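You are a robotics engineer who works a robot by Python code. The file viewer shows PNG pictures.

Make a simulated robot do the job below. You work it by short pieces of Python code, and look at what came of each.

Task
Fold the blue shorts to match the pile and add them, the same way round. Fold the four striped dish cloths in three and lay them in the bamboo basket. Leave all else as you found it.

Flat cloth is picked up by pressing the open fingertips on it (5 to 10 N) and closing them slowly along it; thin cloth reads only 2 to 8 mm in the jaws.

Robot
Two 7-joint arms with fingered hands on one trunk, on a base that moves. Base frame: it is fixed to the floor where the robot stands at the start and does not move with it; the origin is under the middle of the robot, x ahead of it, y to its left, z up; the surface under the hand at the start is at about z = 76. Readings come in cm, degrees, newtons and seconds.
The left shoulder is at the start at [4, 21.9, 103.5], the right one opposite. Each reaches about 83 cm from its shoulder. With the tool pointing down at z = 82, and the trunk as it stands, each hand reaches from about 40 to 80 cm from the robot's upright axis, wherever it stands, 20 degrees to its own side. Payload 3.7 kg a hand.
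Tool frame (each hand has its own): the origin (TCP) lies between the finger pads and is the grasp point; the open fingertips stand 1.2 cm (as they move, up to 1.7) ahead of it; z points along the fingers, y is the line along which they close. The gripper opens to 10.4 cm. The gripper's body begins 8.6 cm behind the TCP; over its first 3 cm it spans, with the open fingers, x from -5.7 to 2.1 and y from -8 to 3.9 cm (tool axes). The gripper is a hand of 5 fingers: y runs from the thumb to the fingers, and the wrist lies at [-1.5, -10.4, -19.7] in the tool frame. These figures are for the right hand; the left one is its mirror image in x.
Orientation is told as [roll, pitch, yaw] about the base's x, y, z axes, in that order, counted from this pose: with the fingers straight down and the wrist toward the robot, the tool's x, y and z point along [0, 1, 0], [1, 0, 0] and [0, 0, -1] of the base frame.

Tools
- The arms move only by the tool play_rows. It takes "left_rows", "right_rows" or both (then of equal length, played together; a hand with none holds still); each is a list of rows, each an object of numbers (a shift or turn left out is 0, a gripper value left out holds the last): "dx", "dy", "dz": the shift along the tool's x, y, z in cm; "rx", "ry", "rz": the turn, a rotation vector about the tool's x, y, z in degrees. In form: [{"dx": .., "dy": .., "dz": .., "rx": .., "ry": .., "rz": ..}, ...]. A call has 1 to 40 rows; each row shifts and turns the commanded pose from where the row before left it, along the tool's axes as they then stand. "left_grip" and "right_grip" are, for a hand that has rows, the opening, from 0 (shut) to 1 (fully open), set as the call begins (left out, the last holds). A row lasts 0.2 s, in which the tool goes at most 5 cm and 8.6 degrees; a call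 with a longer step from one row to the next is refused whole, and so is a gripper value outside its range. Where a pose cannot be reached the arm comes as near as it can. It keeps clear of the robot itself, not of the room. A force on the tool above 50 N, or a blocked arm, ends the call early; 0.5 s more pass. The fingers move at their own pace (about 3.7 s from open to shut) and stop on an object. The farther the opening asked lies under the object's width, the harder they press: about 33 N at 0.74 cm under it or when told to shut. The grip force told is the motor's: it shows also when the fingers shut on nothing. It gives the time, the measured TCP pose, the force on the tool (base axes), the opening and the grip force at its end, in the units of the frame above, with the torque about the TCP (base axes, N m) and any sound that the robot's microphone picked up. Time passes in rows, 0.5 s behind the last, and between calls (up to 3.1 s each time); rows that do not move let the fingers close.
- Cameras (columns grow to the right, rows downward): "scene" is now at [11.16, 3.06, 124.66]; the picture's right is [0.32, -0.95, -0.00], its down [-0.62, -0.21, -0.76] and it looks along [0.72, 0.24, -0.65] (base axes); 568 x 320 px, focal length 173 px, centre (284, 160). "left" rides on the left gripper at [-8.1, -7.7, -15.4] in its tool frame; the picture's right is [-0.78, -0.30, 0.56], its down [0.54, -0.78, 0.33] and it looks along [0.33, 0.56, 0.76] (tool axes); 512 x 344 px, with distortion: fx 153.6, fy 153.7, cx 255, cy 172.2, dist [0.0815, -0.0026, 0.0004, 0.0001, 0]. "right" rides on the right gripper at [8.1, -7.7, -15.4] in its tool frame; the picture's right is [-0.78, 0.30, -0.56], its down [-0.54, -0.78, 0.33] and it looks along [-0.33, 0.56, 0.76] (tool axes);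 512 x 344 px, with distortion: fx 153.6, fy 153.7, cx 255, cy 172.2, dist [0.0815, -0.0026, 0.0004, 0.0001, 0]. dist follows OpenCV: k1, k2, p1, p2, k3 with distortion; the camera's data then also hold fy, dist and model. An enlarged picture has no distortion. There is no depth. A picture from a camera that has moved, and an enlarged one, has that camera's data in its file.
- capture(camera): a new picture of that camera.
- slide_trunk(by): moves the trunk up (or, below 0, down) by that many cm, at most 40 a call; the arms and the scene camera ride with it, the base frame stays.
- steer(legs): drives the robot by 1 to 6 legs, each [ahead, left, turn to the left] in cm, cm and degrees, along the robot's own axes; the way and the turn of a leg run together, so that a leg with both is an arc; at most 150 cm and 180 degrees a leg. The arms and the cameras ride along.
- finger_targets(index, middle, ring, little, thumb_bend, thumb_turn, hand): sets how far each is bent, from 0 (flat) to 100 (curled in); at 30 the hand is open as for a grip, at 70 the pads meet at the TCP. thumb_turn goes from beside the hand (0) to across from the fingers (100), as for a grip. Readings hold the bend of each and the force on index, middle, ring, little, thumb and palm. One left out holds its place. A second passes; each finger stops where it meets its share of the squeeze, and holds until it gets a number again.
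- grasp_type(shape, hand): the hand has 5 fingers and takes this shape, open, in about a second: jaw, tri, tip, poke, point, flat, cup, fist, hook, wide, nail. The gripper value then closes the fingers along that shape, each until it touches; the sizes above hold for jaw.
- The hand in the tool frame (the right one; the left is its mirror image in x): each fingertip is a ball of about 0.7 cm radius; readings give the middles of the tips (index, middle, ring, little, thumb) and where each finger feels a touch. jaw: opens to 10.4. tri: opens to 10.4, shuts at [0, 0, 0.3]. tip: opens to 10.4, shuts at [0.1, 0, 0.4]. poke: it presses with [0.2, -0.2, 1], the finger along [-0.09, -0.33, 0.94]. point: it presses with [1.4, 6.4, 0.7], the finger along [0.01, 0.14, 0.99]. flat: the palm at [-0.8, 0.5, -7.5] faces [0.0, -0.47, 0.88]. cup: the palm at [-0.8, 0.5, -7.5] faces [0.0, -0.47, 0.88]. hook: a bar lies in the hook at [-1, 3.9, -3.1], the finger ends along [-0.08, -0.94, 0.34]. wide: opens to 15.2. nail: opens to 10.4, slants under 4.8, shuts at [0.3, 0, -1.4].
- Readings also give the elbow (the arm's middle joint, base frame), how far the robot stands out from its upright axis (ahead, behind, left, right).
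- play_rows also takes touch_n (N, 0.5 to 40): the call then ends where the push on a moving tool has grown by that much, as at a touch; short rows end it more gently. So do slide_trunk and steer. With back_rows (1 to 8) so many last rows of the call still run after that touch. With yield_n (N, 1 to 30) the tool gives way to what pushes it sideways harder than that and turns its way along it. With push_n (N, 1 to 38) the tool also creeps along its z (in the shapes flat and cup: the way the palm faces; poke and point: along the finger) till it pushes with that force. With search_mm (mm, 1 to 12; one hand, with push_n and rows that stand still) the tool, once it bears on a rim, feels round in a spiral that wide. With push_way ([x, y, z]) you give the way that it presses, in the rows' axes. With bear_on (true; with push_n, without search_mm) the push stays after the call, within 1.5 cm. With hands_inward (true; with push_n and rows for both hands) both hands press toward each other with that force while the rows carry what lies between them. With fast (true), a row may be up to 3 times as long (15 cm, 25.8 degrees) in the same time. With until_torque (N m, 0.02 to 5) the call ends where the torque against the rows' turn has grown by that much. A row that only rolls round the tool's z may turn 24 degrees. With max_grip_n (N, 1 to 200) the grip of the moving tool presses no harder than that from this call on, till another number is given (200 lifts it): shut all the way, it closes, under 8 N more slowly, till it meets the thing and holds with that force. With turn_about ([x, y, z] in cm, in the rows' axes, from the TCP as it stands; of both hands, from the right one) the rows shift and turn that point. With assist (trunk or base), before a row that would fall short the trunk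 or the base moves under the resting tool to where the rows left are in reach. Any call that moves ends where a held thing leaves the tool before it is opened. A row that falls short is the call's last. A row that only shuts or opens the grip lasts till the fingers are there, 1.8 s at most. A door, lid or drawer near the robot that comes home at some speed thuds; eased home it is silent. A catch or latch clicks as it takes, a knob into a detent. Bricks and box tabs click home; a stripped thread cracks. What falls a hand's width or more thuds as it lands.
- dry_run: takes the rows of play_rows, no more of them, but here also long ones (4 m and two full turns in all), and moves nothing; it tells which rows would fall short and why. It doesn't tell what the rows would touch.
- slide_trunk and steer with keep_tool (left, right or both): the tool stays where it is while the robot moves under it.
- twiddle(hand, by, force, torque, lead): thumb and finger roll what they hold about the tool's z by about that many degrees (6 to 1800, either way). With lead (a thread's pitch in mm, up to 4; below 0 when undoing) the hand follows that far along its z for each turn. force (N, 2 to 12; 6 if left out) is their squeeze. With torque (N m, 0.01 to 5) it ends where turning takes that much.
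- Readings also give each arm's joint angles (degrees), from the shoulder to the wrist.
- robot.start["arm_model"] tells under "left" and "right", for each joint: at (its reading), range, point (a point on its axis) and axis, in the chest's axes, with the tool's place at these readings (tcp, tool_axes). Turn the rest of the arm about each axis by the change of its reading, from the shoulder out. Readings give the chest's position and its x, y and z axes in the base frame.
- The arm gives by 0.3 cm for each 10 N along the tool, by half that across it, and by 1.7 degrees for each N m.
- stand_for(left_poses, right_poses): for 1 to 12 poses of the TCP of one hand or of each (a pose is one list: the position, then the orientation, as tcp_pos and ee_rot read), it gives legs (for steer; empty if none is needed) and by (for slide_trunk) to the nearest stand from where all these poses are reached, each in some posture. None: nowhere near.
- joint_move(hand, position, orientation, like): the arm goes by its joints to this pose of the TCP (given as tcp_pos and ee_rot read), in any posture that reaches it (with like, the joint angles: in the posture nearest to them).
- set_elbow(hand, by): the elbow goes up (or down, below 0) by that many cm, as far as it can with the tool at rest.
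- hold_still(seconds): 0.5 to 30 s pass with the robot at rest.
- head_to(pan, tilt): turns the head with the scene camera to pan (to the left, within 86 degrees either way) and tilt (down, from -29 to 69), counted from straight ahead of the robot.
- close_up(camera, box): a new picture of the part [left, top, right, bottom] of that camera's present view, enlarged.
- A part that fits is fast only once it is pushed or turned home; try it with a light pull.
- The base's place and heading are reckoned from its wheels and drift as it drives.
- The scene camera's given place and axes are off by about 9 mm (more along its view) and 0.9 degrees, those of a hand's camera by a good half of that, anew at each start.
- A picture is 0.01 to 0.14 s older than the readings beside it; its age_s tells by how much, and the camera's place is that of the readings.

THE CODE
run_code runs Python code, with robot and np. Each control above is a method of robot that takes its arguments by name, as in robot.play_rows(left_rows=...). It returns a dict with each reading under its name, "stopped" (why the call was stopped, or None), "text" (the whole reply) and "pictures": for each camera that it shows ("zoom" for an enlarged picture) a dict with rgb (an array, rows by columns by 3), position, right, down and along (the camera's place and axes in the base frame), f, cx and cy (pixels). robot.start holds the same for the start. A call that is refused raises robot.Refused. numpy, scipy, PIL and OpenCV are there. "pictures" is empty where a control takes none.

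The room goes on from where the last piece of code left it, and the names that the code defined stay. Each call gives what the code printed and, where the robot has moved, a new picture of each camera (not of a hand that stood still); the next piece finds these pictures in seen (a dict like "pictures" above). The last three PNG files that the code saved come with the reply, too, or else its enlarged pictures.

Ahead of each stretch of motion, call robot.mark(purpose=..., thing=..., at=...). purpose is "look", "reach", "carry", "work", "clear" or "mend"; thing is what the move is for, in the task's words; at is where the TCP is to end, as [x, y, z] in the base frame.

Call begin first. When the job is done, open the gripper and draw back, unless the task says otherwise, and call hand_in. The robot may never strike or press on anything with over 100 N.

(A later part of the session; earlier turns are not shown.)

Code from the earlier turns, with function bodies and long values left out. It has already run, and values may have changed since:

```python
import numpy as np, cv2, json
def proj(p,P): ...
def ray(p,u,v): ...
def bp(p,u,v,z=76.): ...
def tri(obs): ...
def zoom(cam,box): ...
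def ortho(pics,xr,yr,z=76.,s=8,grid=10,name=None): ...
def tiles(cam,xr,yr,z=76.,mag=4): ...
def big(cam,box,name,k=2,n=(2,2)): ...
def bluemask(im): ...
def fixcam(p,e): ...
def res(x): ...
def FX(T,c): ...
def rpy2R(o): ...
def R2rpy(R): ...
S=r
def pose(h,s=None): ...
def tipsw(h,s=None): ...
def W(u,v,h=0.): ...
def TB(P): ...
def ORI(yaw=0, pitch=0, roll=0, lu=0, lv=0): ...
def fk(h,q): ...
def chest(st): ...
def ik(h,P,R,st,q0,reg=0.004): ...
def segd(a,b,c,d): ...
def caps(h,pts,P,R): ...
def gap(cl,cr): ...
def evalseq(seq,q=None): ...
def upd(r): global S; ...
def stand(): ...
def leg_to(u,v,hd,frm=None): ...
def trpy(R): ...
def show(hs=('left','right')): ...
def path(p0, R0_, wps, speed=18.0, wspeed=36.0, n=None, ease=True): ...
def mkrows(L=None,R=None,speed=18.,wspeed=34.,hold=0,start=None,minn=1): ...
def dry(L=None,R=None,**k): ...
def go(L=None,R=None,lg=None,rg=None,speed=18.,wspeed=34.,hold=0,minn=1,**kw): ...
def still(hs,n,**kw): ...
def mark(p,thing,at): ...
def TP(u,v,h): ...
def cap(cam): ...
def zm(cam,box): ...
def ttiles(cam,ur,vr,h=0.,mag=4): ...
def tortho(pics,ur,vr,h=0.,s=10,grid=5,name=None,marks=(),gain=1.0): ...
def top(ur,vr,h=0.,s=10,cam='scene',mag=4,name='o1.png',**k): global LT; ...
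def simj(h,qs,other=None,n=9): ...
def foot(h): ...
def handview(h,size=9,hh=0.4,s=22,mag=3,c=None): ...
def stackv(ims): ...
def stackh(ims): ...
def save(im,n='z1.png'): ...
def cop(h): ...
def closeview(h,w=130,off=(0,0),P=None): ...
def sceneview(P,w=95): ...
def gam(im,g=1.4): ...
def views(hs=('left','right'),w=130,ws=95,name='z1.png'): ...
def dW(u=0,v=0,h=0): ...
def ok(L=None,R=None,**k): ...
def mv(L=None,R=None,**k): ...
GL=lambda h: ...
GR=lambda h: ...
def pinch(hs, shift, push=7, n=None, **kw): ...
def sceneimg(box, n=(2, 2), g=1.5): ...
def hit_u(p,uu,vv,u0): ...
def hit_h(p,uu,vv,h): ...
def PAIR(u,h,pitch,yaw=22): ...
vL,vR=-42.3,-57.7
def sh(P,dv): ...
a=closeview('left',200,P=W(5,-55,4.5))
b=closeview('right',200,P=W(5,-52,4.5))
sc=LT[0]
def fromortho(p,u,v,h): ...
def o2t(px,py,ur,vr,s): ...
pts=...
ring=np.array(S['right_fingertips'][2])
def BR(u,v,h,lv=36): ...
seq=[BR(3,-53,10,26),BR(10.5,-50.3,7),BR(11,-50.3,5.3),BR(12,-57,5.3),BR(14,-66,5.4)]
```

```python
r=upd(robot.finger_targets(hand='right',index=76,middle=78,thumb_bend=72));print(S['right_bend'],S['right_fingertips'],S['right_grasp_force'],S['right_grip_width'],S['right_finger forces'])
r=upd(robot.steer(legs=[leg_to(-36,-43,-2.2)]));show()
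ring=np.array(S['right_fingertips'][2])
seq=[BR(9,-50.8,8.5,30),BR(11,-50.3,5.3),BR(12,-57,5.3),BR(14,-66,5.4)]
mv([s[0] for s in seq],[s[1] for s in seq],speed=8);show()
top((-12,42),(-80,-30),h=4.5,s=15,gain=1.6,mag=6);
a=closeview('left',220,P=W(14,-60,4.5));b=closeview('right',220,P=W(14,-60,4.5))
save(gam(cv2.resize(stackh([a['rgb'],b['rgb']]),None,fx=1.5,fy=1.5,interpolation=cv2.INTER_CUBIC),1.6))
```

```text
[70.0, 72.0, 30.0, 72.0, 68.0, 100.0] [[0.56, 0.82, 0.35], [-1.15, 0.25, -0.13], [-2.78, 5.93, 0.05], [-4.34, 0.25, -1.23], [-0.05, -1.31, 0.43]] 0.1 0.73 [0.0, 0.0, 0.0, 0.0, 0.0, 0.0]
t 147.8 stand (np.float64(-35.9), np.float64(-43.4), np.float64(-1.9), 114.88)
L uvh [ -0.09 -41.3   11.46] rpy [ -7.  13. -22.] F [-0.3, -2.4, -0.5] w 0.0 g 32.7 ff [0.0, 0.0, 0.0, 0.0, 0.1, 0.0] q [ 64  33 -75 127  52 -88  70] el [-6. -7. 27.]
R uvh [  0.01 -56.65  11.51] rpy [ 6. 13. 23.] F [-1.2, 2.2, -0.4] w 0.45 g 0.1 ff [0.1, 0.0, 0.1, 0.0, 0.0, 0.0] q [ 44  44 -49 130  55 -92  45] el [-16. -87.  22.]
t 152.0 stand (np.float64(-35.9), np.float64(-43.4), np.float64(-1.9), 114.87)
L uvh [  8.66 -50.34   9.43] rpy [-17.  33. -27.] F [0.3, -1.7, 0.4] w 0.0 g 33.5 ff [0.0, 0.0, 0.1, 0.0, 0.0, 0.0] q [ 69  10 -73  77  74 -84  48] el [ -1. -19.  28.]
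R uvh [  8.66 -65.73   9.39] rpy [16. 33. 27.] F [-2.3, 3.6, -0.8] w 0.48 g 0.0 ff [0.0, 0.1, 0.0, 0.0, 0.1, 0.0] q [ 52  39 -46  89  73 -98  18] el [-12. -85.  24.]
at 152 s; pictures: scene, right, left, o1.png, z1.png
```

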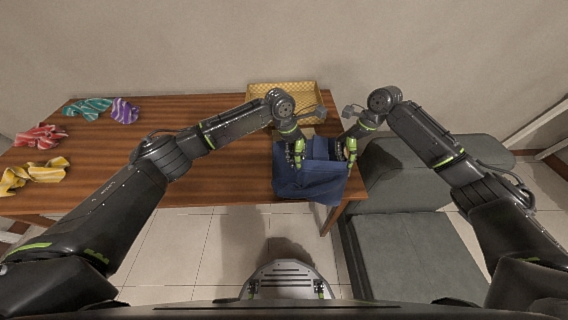

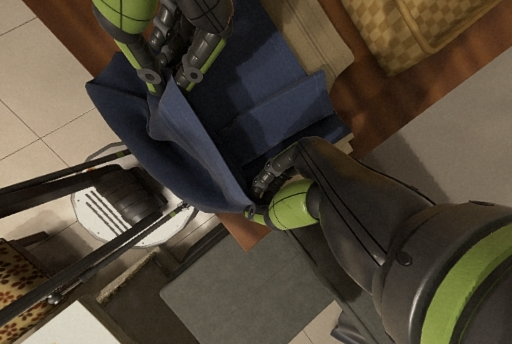

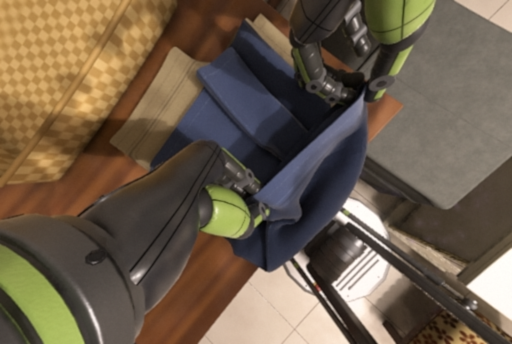

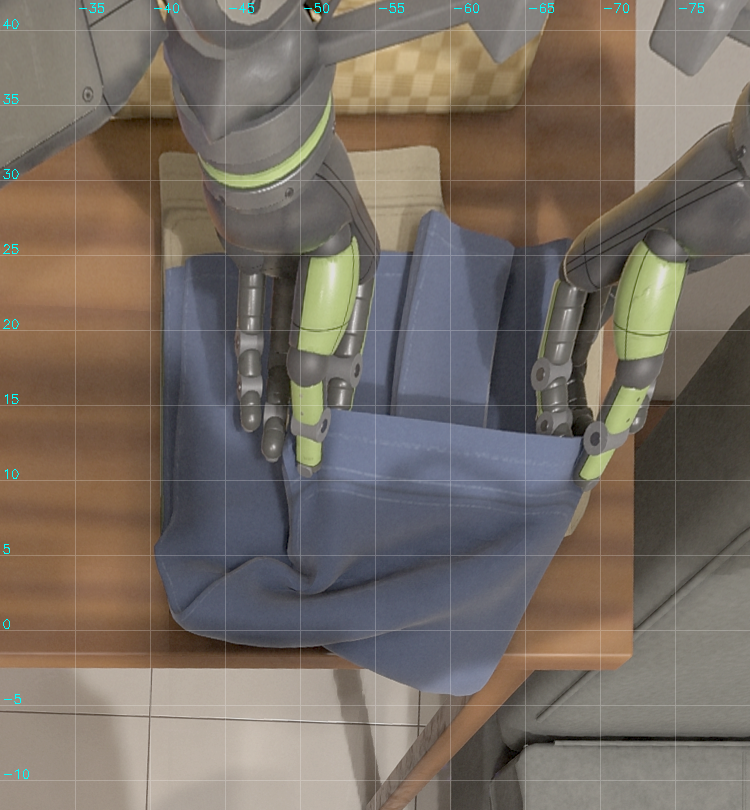

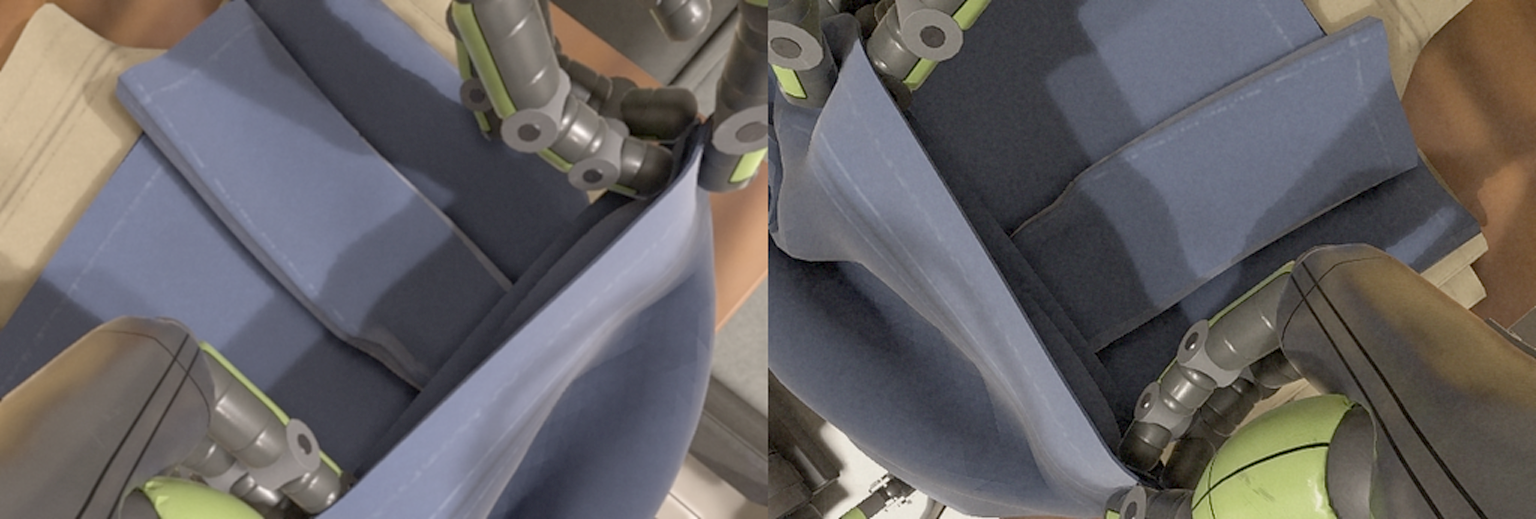

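```python
sc=LT[0]
def tri3(pts,ur,vr,s,h):
    for k,(o,la,rb) in pts.items():
        obs=[]
        if o: obs.append(fromortho(sc,*o2t(*o,ur,vr,s),h))
        if la: obs.append((a,la[0]/1.5,la[1]/1.5))
        if rb: obs.append((b,rb[0]/1.5-512,rb[1]/1.5))
        X,e=tri(obs);print(k,TB(X),np.round(e,2))
tri3({'flapcorner':((430,210),(120,76),(1372,17)),'notch':(None,(358,342),(1068,182)),'hemx':((415,251),None,(1320,38)),'creasehem':((515,247),(243,2),(1417,165))},(-12,42),(-80,-30),15,4.5)
print(TB(tipsw('right')[2]),S['right_bend'])
z=closeview('left',100,P=W(24,-58,5));z2=closeview('right',100,P=W(24,-58,5));save(gam(cv2.resize(stackh([z['rgb'],z2['rgb']]),None,fx=1.5,fy=1.5,interpolation=cv2.INTER_CUBIC),1.6))
```

```text
flapcorner [ 26.21 -58.23   6.5 ] [0.18 0.2  0.1 ]
notch [ 12.56 -56.09   6.67] [0.11 0.11]
hemx [ 24.69 -57.42   5.3 ] [0.15 0.15]
creasehem [ 25.08 -64.06   5.1 ] [0.11 0.08 0.18]
[ 13.89 -66.09   5.47] [73.0, 75.0, 30.0, 72.0, 68.0, 100.0]
at 152 s; pictures: z1.png
```

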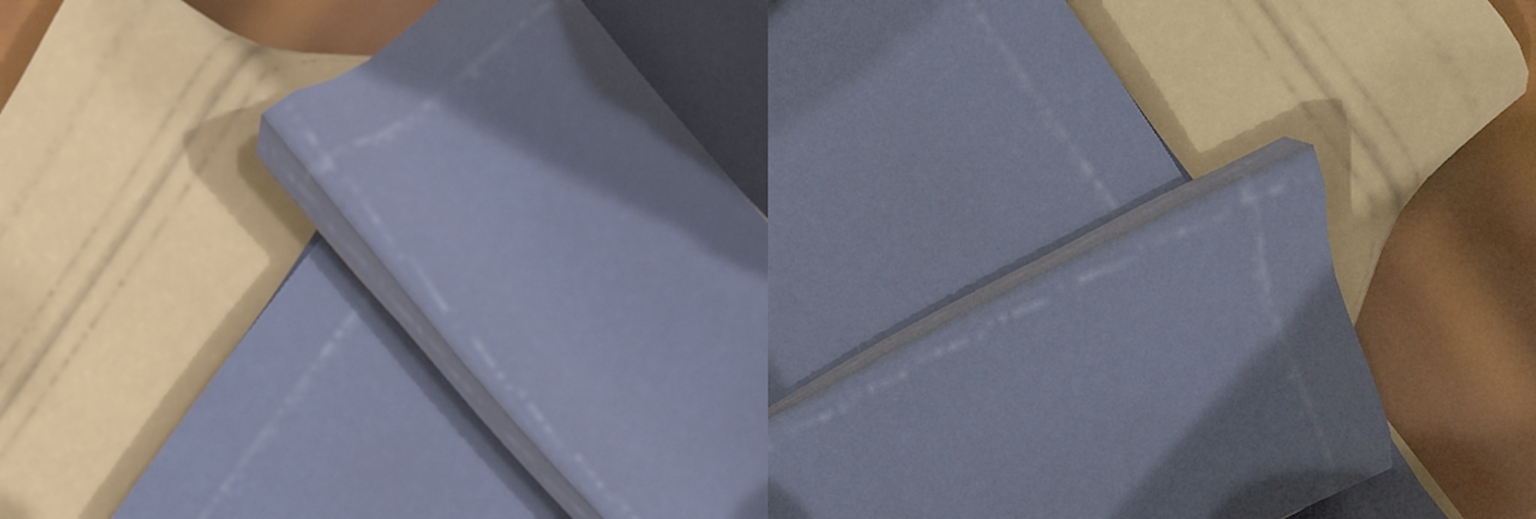

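```python
def BR(u,v,h,lv=36,lvl=18):
    P=PAIR(0,0,lv);d=W(u,v,h)-(P[1][0]+P[1][1]@ring);return (P[0][0]+d+dW(v=-0.3),PAIR(0,0,lvl)[0][1]),(P[1][0]+d,P[1][1])
seq=[BR(16,-62,9.5,lvl=28),BR(23,-54.6,8.5),BR(23.3,-54.3,5.15),BR(23.3,-61,5.1),BR(22.5,-68,4.8),BR(15,-66,4.9),BR(8,-65,5.1),BR(3,-64.5,6.5)]
evalseq([(stand(),*s_) for s_ in seq[1:6]])
mark('mend','blue shorts, brush the turned-in leg edge open',seq[-1][1][0])
mv([s[0] for s in seq],[s[1] for s in seq],speed=9);show()
top((-12,42),(-80,-30),h=4.5,s=15,gain=1.6,mag=6);
a=closeview('left',220,P=W(12,-60,4.5));b=closeview('right',220,P=W(12,-60,4.5))
save(gam(cv2.resize(stackh([a['rgb'],b['rgb']]),None,fx=1.5,fy=1.5,interpolation=cv2.INTER_CUBIC),1.6))
```

```text
(np.float64(-35.9), np.float64(-43.4), np.float64(-1.9), 114.87)  l e=0.0/0 q=[ 72  26 -72  83  68 -77  36] el=[ -3 -10  30] r e=0.0/0 q=[ 70  16 -57  58  71 -95  16] el=[ -4 -73  29] gap 2.3
(np.float64(-35.9), np.float64(-43.4), np.float64(-1.9), 114.87)  l e=0.0/0 q=[ 70  26 -73  81  67 -73  35] el=[ -3 -10  29] r e=0.0/0 q=[ 69  15 -61  54  72 -90  14] el=[ -4 -73  28] gap 2.3
(np.float64(-35.9), np.float64(-43.4), np.float64(-1.9), 114.87)  l e=0.0/0 q=[ 71  16 -75  74  64 -73  39] el=[ -2 -16  29] r e=0.0/0 q=[ 69  23 -62  56  76 -90   8] el=[ -5 -77  29] gap 2.3
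(np.float64(-35.9), np.float64(-43.4), np.float64(-1.9), 114.87)  l e=0.0/0 q=[ 72   5 -77  66  62 -72  43] el=[ -1 -22  29] r e=0.0/0 q=[ 69  31 -63  57  80 -89   2] el=[ -7 -81  29] gap 2.3
(np.float64(-35.9), np.float64(-43.4), np.float64(-1.9), 114.87)  l e=0.0/0 q=[ 70  14 -79  91  58 -77  57] el=[ -2 -17  28] r e=0.0/0 q=[ 64  43 -65  84  83 -87  18] el=[-11 -86  29] gap 2.3
t 159.3 stand (np.float64(-35.9), np.float64(-43.4), np.float64(-1.9), 114.78)
L uvh [ -2.19 -49.06  10.38] rpy [ -9.  17. -23.] F [0.3, -0.5, 0.2] w 0.0 g 33.1 ff [0.0, 0.0, 0.0, 0.1, 0.0, 0.0] q [ 65  18 -79 118  52 -90  76] el [ -3. -14.  26.]
R uvh [ -2.17 -64.1   10.36] rpy [16. 33. 27.] F [-1.2, 2.0, -0.9] w 0.48 g 0.1 ff [0.0, 0.0, 0.0, 0.0, 0.1, 0.1] q [ 43  51 -44 117  77 -97  33] el [-18. -89.  24.]
at 159 s; pictures: scene, right, left, o1.png, z1.png
```

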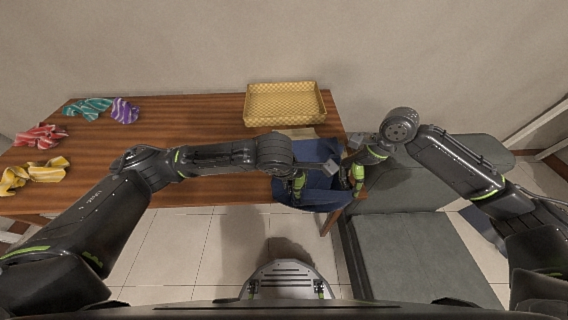

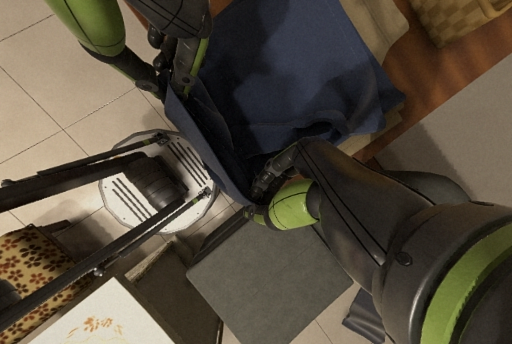

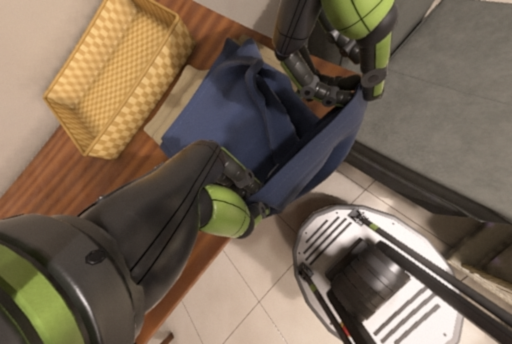

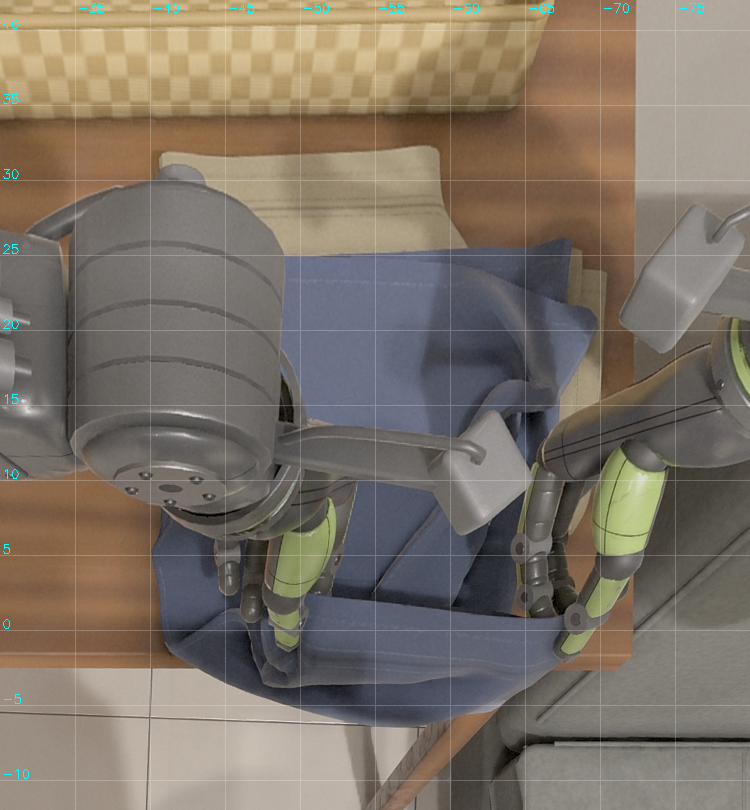

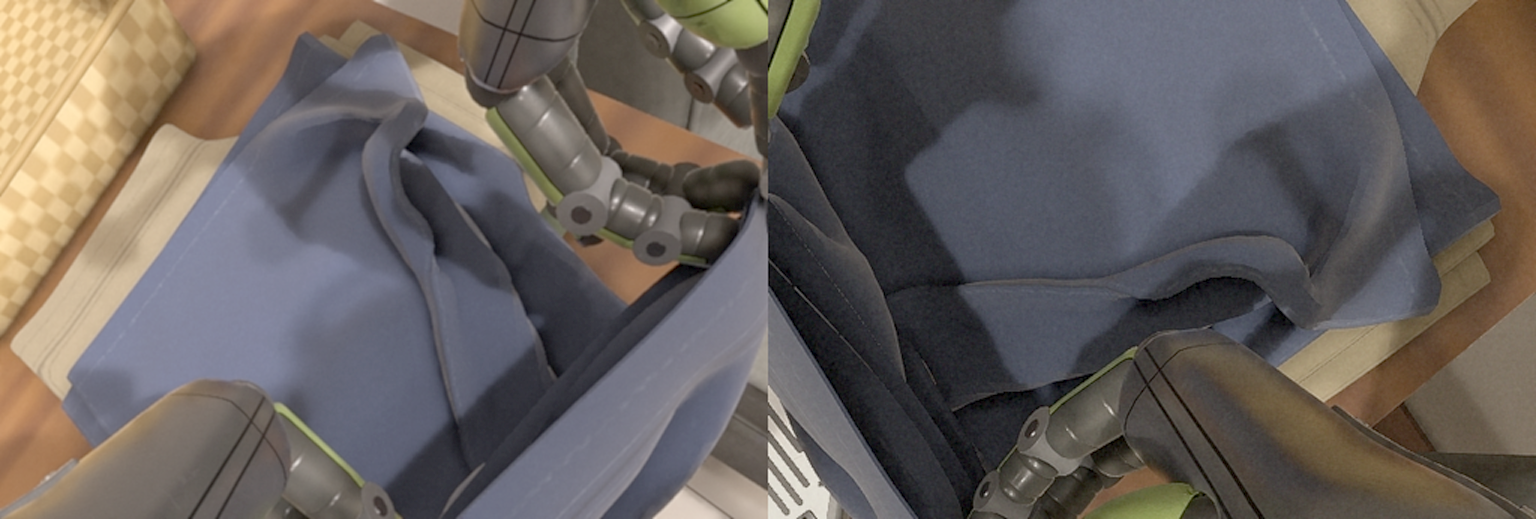

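```python
mark('mend','blue shorts, stretch the waist part to free the hip edge',W(-13,vR,11))
seq=[PAIR(-2,11,10)]
mv([s[0] for s in seq],[s[1] for s in seq],speed=9)
r=upd(robot.steer(legs=[leg_to(-47.5,-43.5,-2)]));show()
top((-20,42),(-80,-30),h=4.5,s=15,gain=1.6,mag=6);sc=LT[0]
a=closeview('left',200,P=W(5,-55,4.5));b=closeview('right',200,P=W(5,-52,4.5))
save(gam(cv2.resize(stackh([a['rgb'],b['rgb']]),None,fx=1.5,fy=1.5,interpolation=cv2.INTER_CUBIC),1.6))
```

```text
t 162.5 stand (np.float64(-48.1), np.float64(-43.3), np.float64(-2.0), 114.79)
L uvh [-14.15 -42.41  11.09] rpy [ -6.  10. -22.] F [0.9, -3.0, -0.4] w 0.0 g 32.8 ff [0.0, 0.1, 0.1, 0.0, 0.0, 0.0] q [ 65  31 -80 132  46 -90  77] el [-17.  -8.  27.]
R uvh [-14.05 -57.75  11.12] rpy [ 5. 10. 22.] F [-0.5, 3.2, -0.7] w 0.48 g 0.1 ff [0.0, 0.0, 0.0, 0.0, 0.0, 0.1] q [ 39  48 -48 137  50 -90  46] el [-31. -88.  22.]
at 163 s; pictures: scene, right, left, o1.png, z1.png
```

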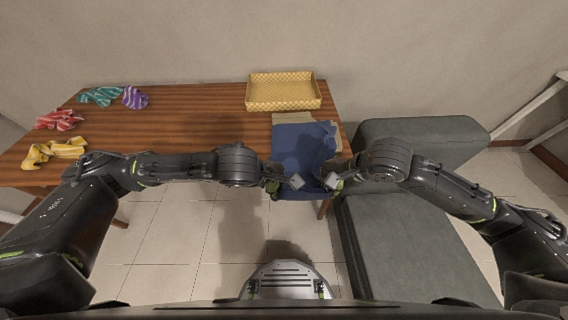

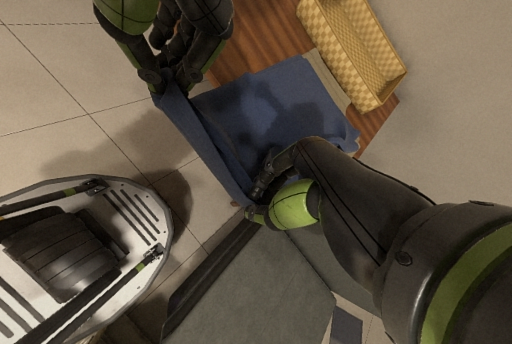

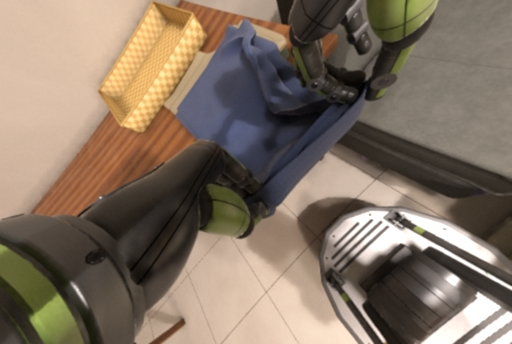

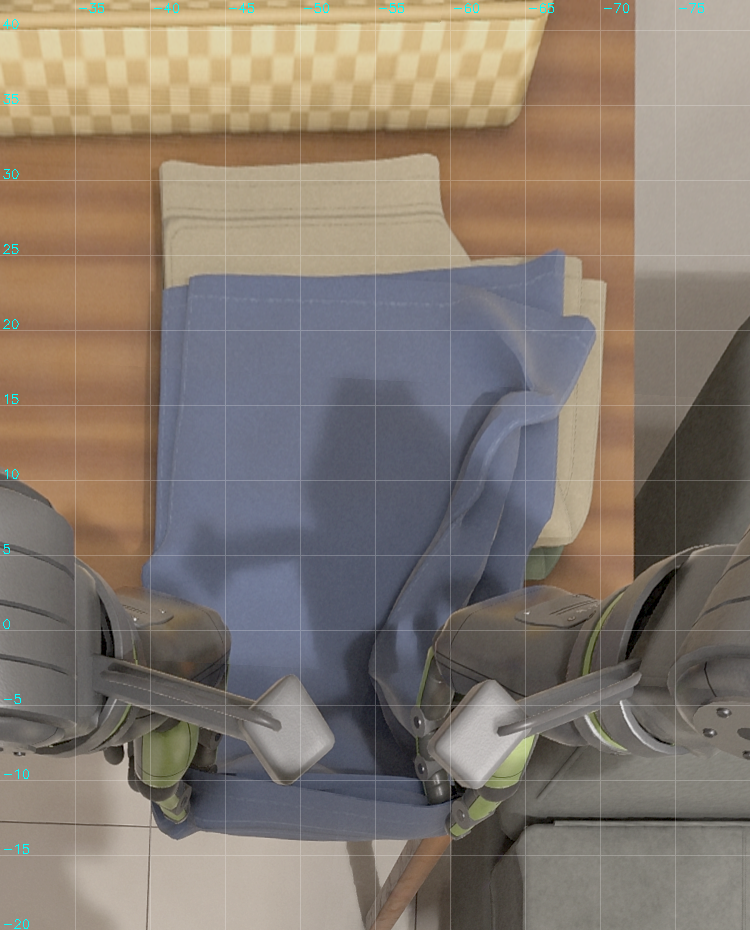

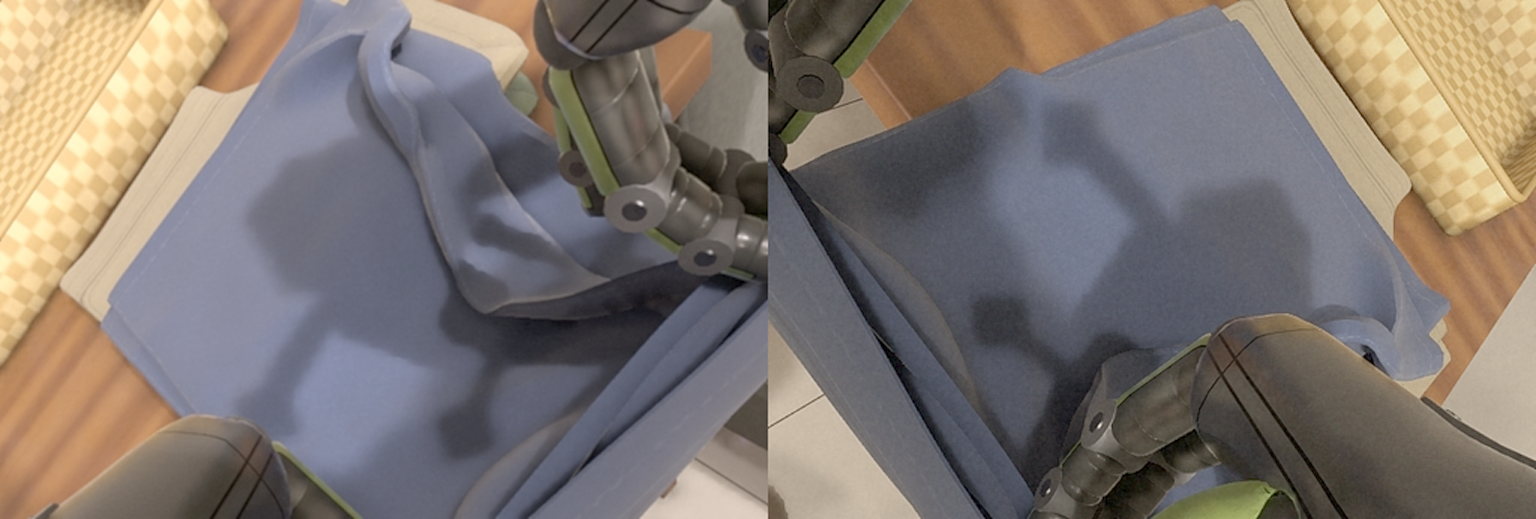

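```python
ur,vr=(-20,42),(-80,-30)
tri3({'hipedge':((371,668),(480,311),(1098,372)),'notch':((455,515),(415,170),None),'twist':((490,420),(368,65),(1335,312)),'corner':((596,325),(400,8),(1443,362)),'crease1':((490,585),(560,245),None),'crease2':((523,470),(465,140),None),'crotch':((143,575),None,(1012,70)),'innerhem':((190,276),(108,303),(1218,8))},ur,vr,15,4.5)
print(TB(tipsw('right')[2]))
q=sceneimg([290,120,360,205]);save(gam(q['rgb'],1.7))
```

```text
hipedge [ -1.89 -54.96   3.22] [0.17 0.15 0.32]
notch [ 10.9  -61.49   0.71] [0.01 0.01]
twist [ 10.   -61.08   7.92] [0.55 0.42 0.84]
corner [ 20.91 -70.05   3.22] [0.57 1.61 1.08]
crease1 [  2.09 -62.5    0.94] [2.98 2.98]
crease2 [ 22.47 -71.06 -10.18] [1.36 1.36]
crotch [  4.68 -39.56   3.59] [0.27 0.27]
innerhem [ 21.63 -42.45   5.46] [0.62 0.43 0.76]
[ -7.63 -58.12   9.87]
at 163 s; pictures: z1.png
```

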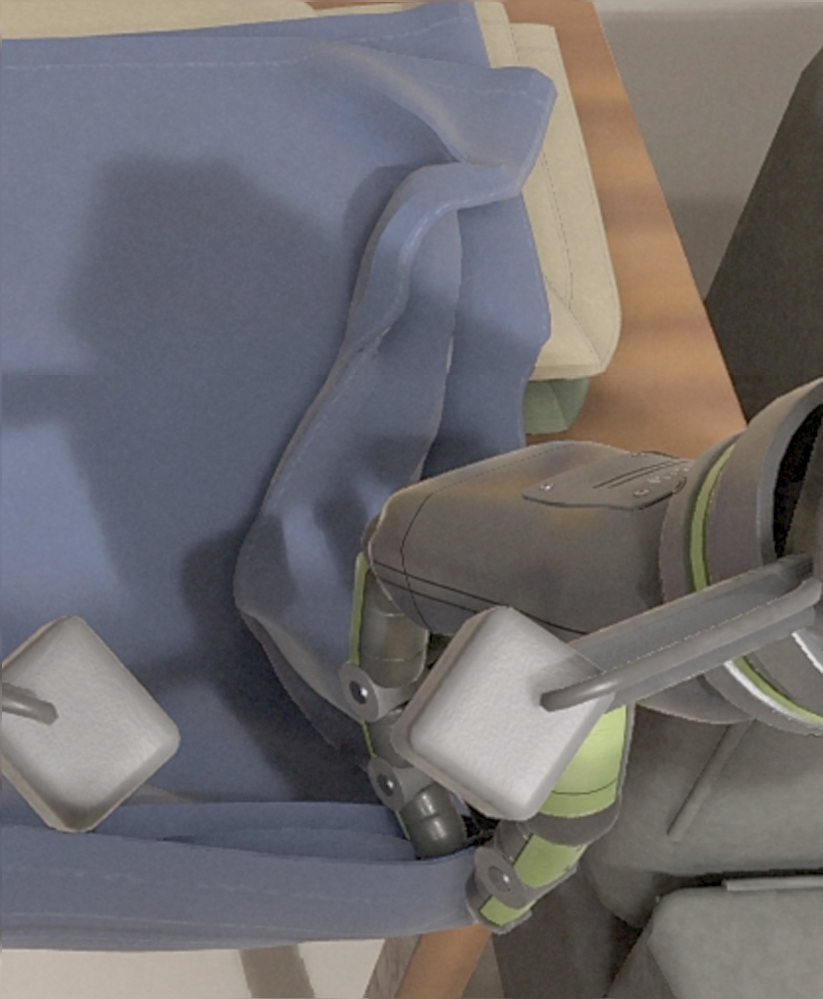

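```python
ring=np.array(S['right_fingertips'][2])
seq=[BR(3,-55,10,28,12),BR(9.3,-55.8,7.5,36,15),BR(9.5,-57,5.5,36,15),BR(10,-63,5.3,36,15),BR(10.5,-69.5,4.9,36,15),BR(7,-63,9.5,36,15),BR(2.5,-53.5,6,36,15),BR(2,-53,3.4,36,15),BR(2.3,-60,3.2,36,15),BR(3,-68,3.0,36,15)]
mark('mend','blue shorts, brush the turned-in hip edge open',seq[-1][1][0])
mv([s[0] for s in seq[:5]],[s[1] for s in seq[:5]],speed=10)
top((-20,42),(-80,-30),h=4.5,s=15,gain=1.6,mag=6,name='o0.png')
a=closeview('left',200,P=W(7,-60,4.5));b=closeview('right',200,P=W(7,-60,4.5))
save(gam(cv2.resize(stackh([a['rgb'],b['rgb']]),None,fx=1.5,fy=1.5,interpolation=cv2.INTER_CUBIC),1.6));show()
```

```text
t 167.0 stand (np.float64(-48.1), np.float64(-43.3), np.float64(-2.0), 114.71)
L uvh [  5.46 -54.07   8.79] rpy [ -7.  14. -23.] F [0.2, -0.6, 0.2] w 0.0 g 33.0 ff [0.0, 0.0, 0.0, 0.0, 0.1, 0.0] q [ 72   4 -78  69  58 -72  46] el [-13. -22.  29.]
R uvh [  5.35 -69.16   8.76] rpy [16. 33. 27.] F [-1.9, 2.0, -0.7] w 0.45 g 0.0 ff [0.1, 0.0, 0.0, 0.1, 0.0, 0.1] q [ 63  29 -48  57  69 -96  -1] el [-19. -80.  27.]
at 167 s; pictures: scene, right, left, o0.png, z1.png
```

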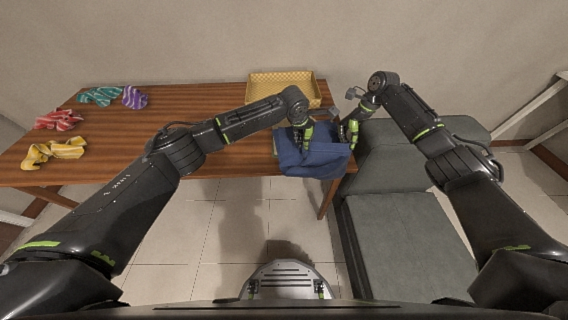

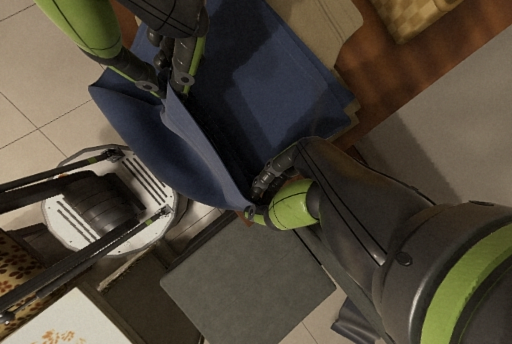

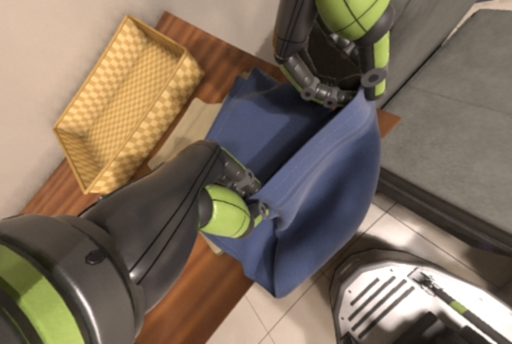

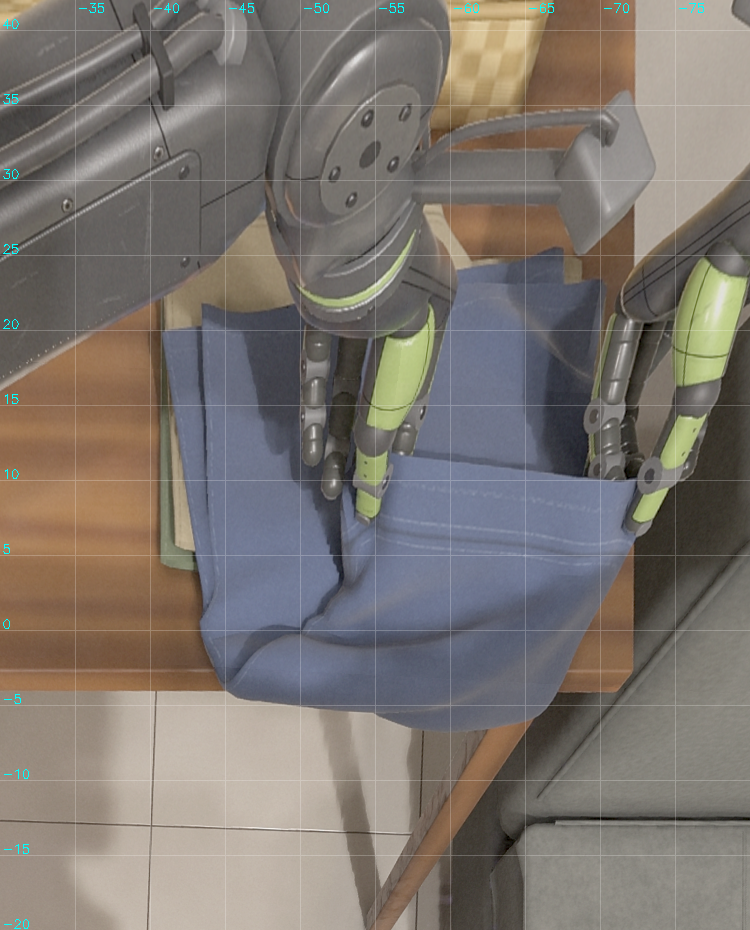

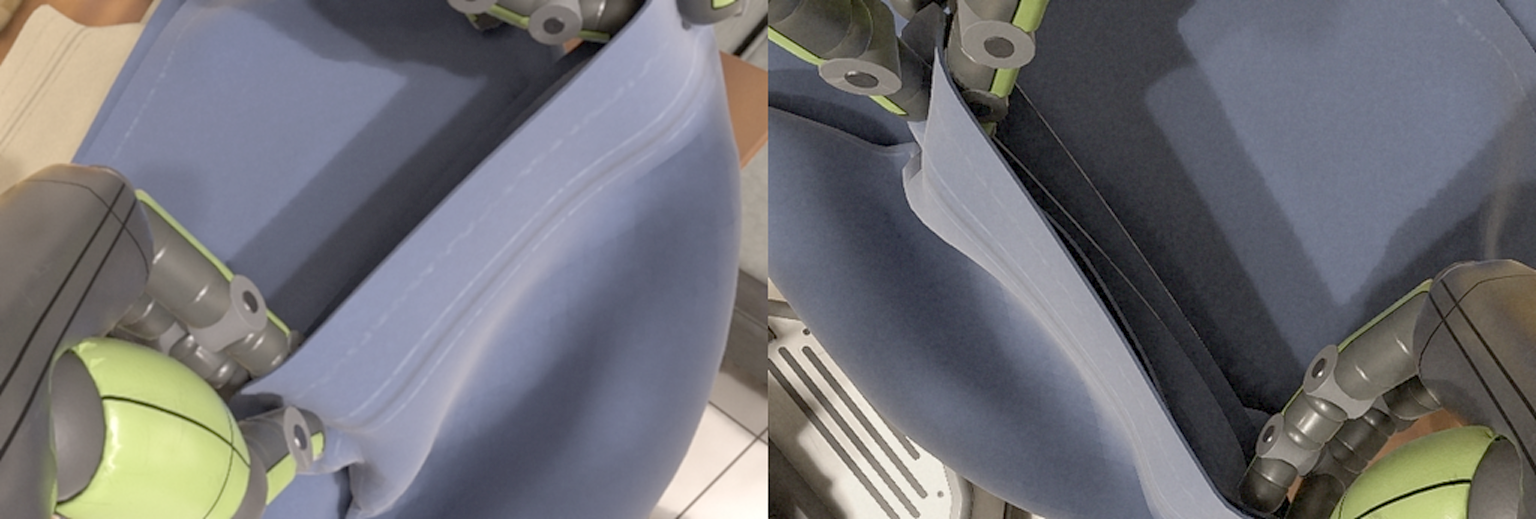

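```python
mark('mend','blue shorts, stretch the waist part to check the hip edge',W(-14,vR,13))
seq=[sh(PAIR(2,13,20),-7),sh(PAIR(-14,13,10),-1)]
mv([s[0] for s in seq],[s[1] for s in seq],speed=10)
top((-20,42),(-80,-30),h=4.5,s=15,gain=1.6,mag=6,name='o0.png');sc=LT[0]
a=closeview('left',200,P=W(3,-58,4.5));b=closeview('right',200,P=W(3,-55,4.5))
save(gam(cv2.resize(stackh([a['rgb'],b['rgb']]),None,fx=1.5,fy=1.5,interpolation=cv2.INTER_CUBIC),1.6));show()
```

```text
t 170.4 stand (np.float64(-48.1), np.float64(-43.3), np.float64(-2.0), 114.73)
L uvh [-14.13 -43.2   12.99] rpy [ -6.   9. -22.] F [0.7, -3.2, -0.6] w 0.0 g 33.3 ff [0.0, 0.0, 0.0, 0.0, 0.1, 0.0] q [ 67  29 -78 132  49 -92  78] el [-16.  -9.  28.]
R uvh [-13.98 -58.58  13.06] rpy [ 5.  9. 22.] F [-0.5, 3.4, -0.5] w 0.45 g 0.1 ff [0.0, 0.1, 0.0, 0.0, 0.0, 0.0] q [ 41  49 -45 139  54 -92  47] el [-30. -89.  23.]
at 171 s; pictures: scene, right, left, o0.png, z1.png
```

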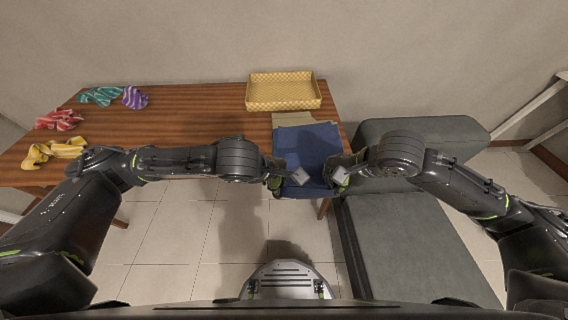

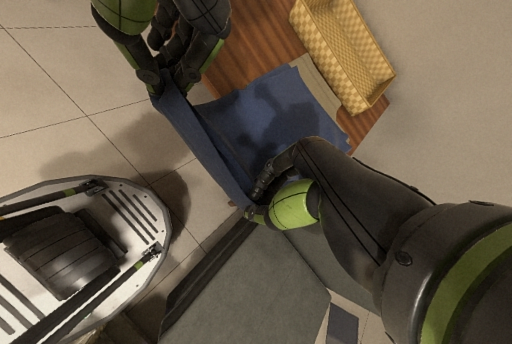

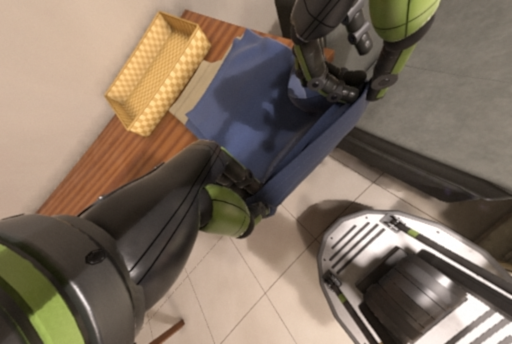

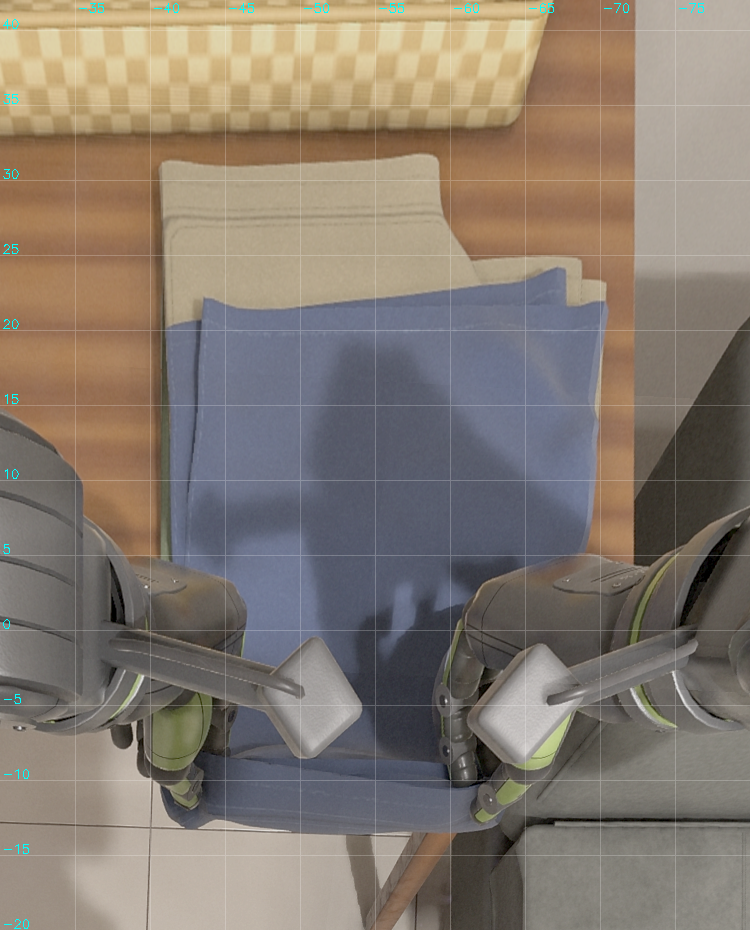

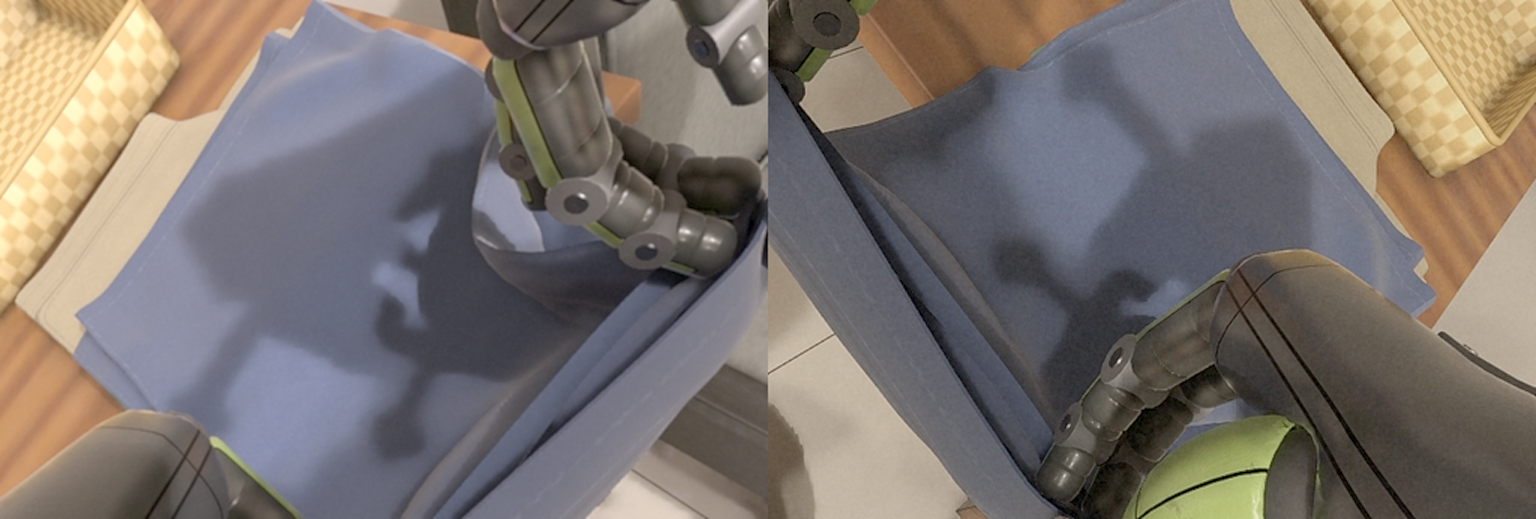

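```python
mark('mend','blue shorts, lay the legs on the pile again',W(4,vR,27))
seq=[PAIR(-4,22,0),PAIR(5,32,-12)]
mv([s[0] for s in seq],[s[1] for s in seq],speed=12)
r=upd(robot.steer(legs=[leg_to(-35,-43.3,-2)],keep_tool='both'))
seq=[sh(PAIR(14,41,-28),-0.7),sh(PAIR(23,50,-40),-1.5),sh(PAIR(32.5,50.3,-45),-2.3),sh(PAIR(30,47.4,-42),-2.5),sh(PAIR(22,44,-35),-2),sh(PAIR(13.4,41,-28),-1),sh(PAIR(8,35,-18),-0.3),PAIR(4,27,-6)]
mv([s[0] for s in seq],[s[1] for s in seq],speed=11);show()
ims=[top((0,42),(-76,-34),h=4.5,s=14,gain=1.6,mag=m,cam=c,name=None) for c,m in (('left',4),('scene',6),('right',4))]
save(stackh(ims),'o1.png')
```

```text
t 185.3 stand (np.float64(-34.1), np.float64(-43.2), np.float64(-1.9), 114.61)
L uvh [  3.95 -42.35  27.  ] rpy [ -2.  -6. -22.] F [0.5, -2.8, -0.6] w 0.0 g 33.1 ff [0.1, 0.0, 0.1, 0.1, 0.0, 0.1] q [ 84  29 -66 134  57 -98  75] el [-1. -9. 36.]
R uvh [  3.97 -57.6   27.01] rpy [ 1. -6. 22.] F [-0.1, 2.9, -0.8] w 0.42 g 0.0 ff [0.1, 0.0, 0.0, 0.1, 0.0, 0.0] q [  60   44  -36  139   61 -101   49] el [-10. -87.  28.]
at 186 s; pictures: scene, right, left, o1.png
```

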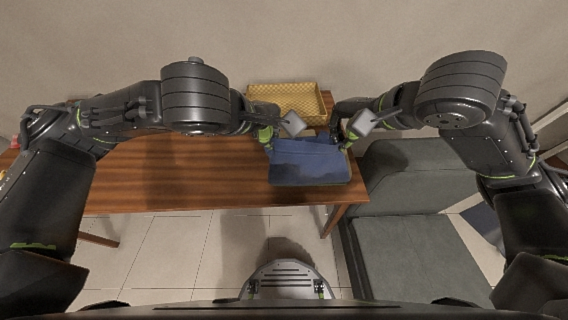

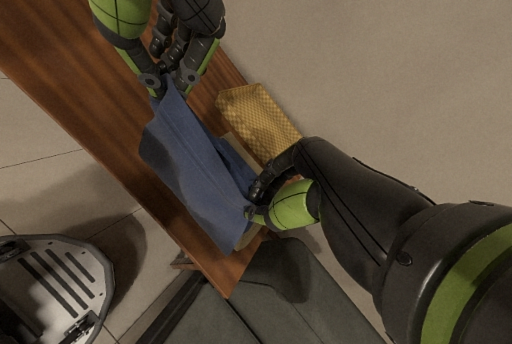

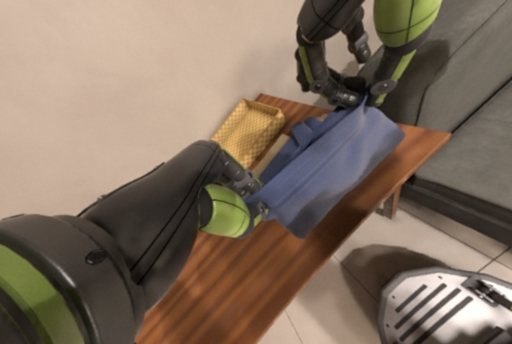

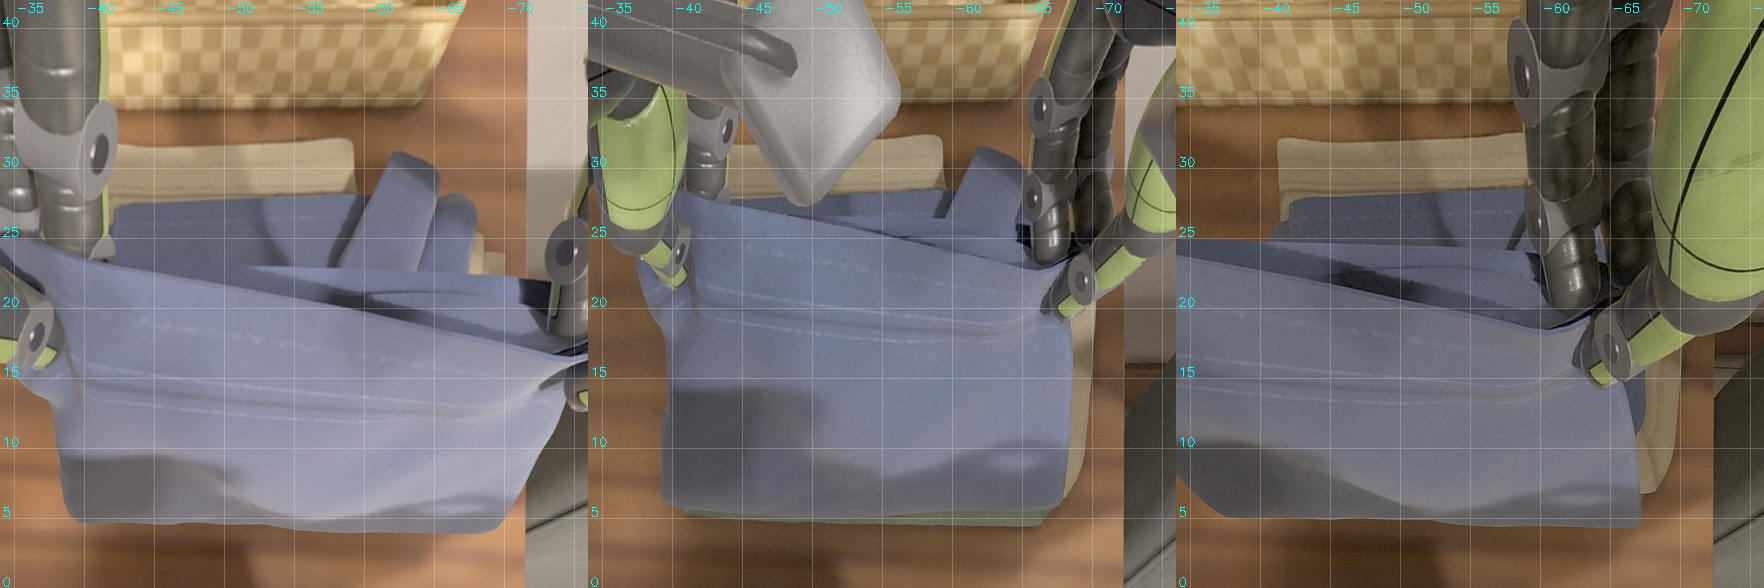

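```python
pr=pose('right')[0];pl=pose('left')[0]
a=closeview('left',100,P=pr+dW(v=3));b=closeview('right',100,P=pr+dW(v=2));c=closeview('left',70,P=W(24,-63,5));d=sceneview(pr+dW(v=2),48)
save(gam(cv2.resize(stackv([stackh([a['rgb'],b['rgb']]),stackh([c['rgb'],d['rgb']])]),None,fx=1.3,fy=1.3,interpolation=cv2.INTER_CUBIC),1.8))
print(S['right_bend'],S['right_fingertips'])
```

```text
[74.0, 76.0, 30.0, 72.0, 69.0, 100.0] [[0.57, -0.03, -0.37], [-1.0, -0.19, -0.76], [-2.79, 6.03, 0.01], [-4.34, 0.25, -1.23], [-0.12, -1.69, 0.54]]
at 186 s; pictures: z1.png
```

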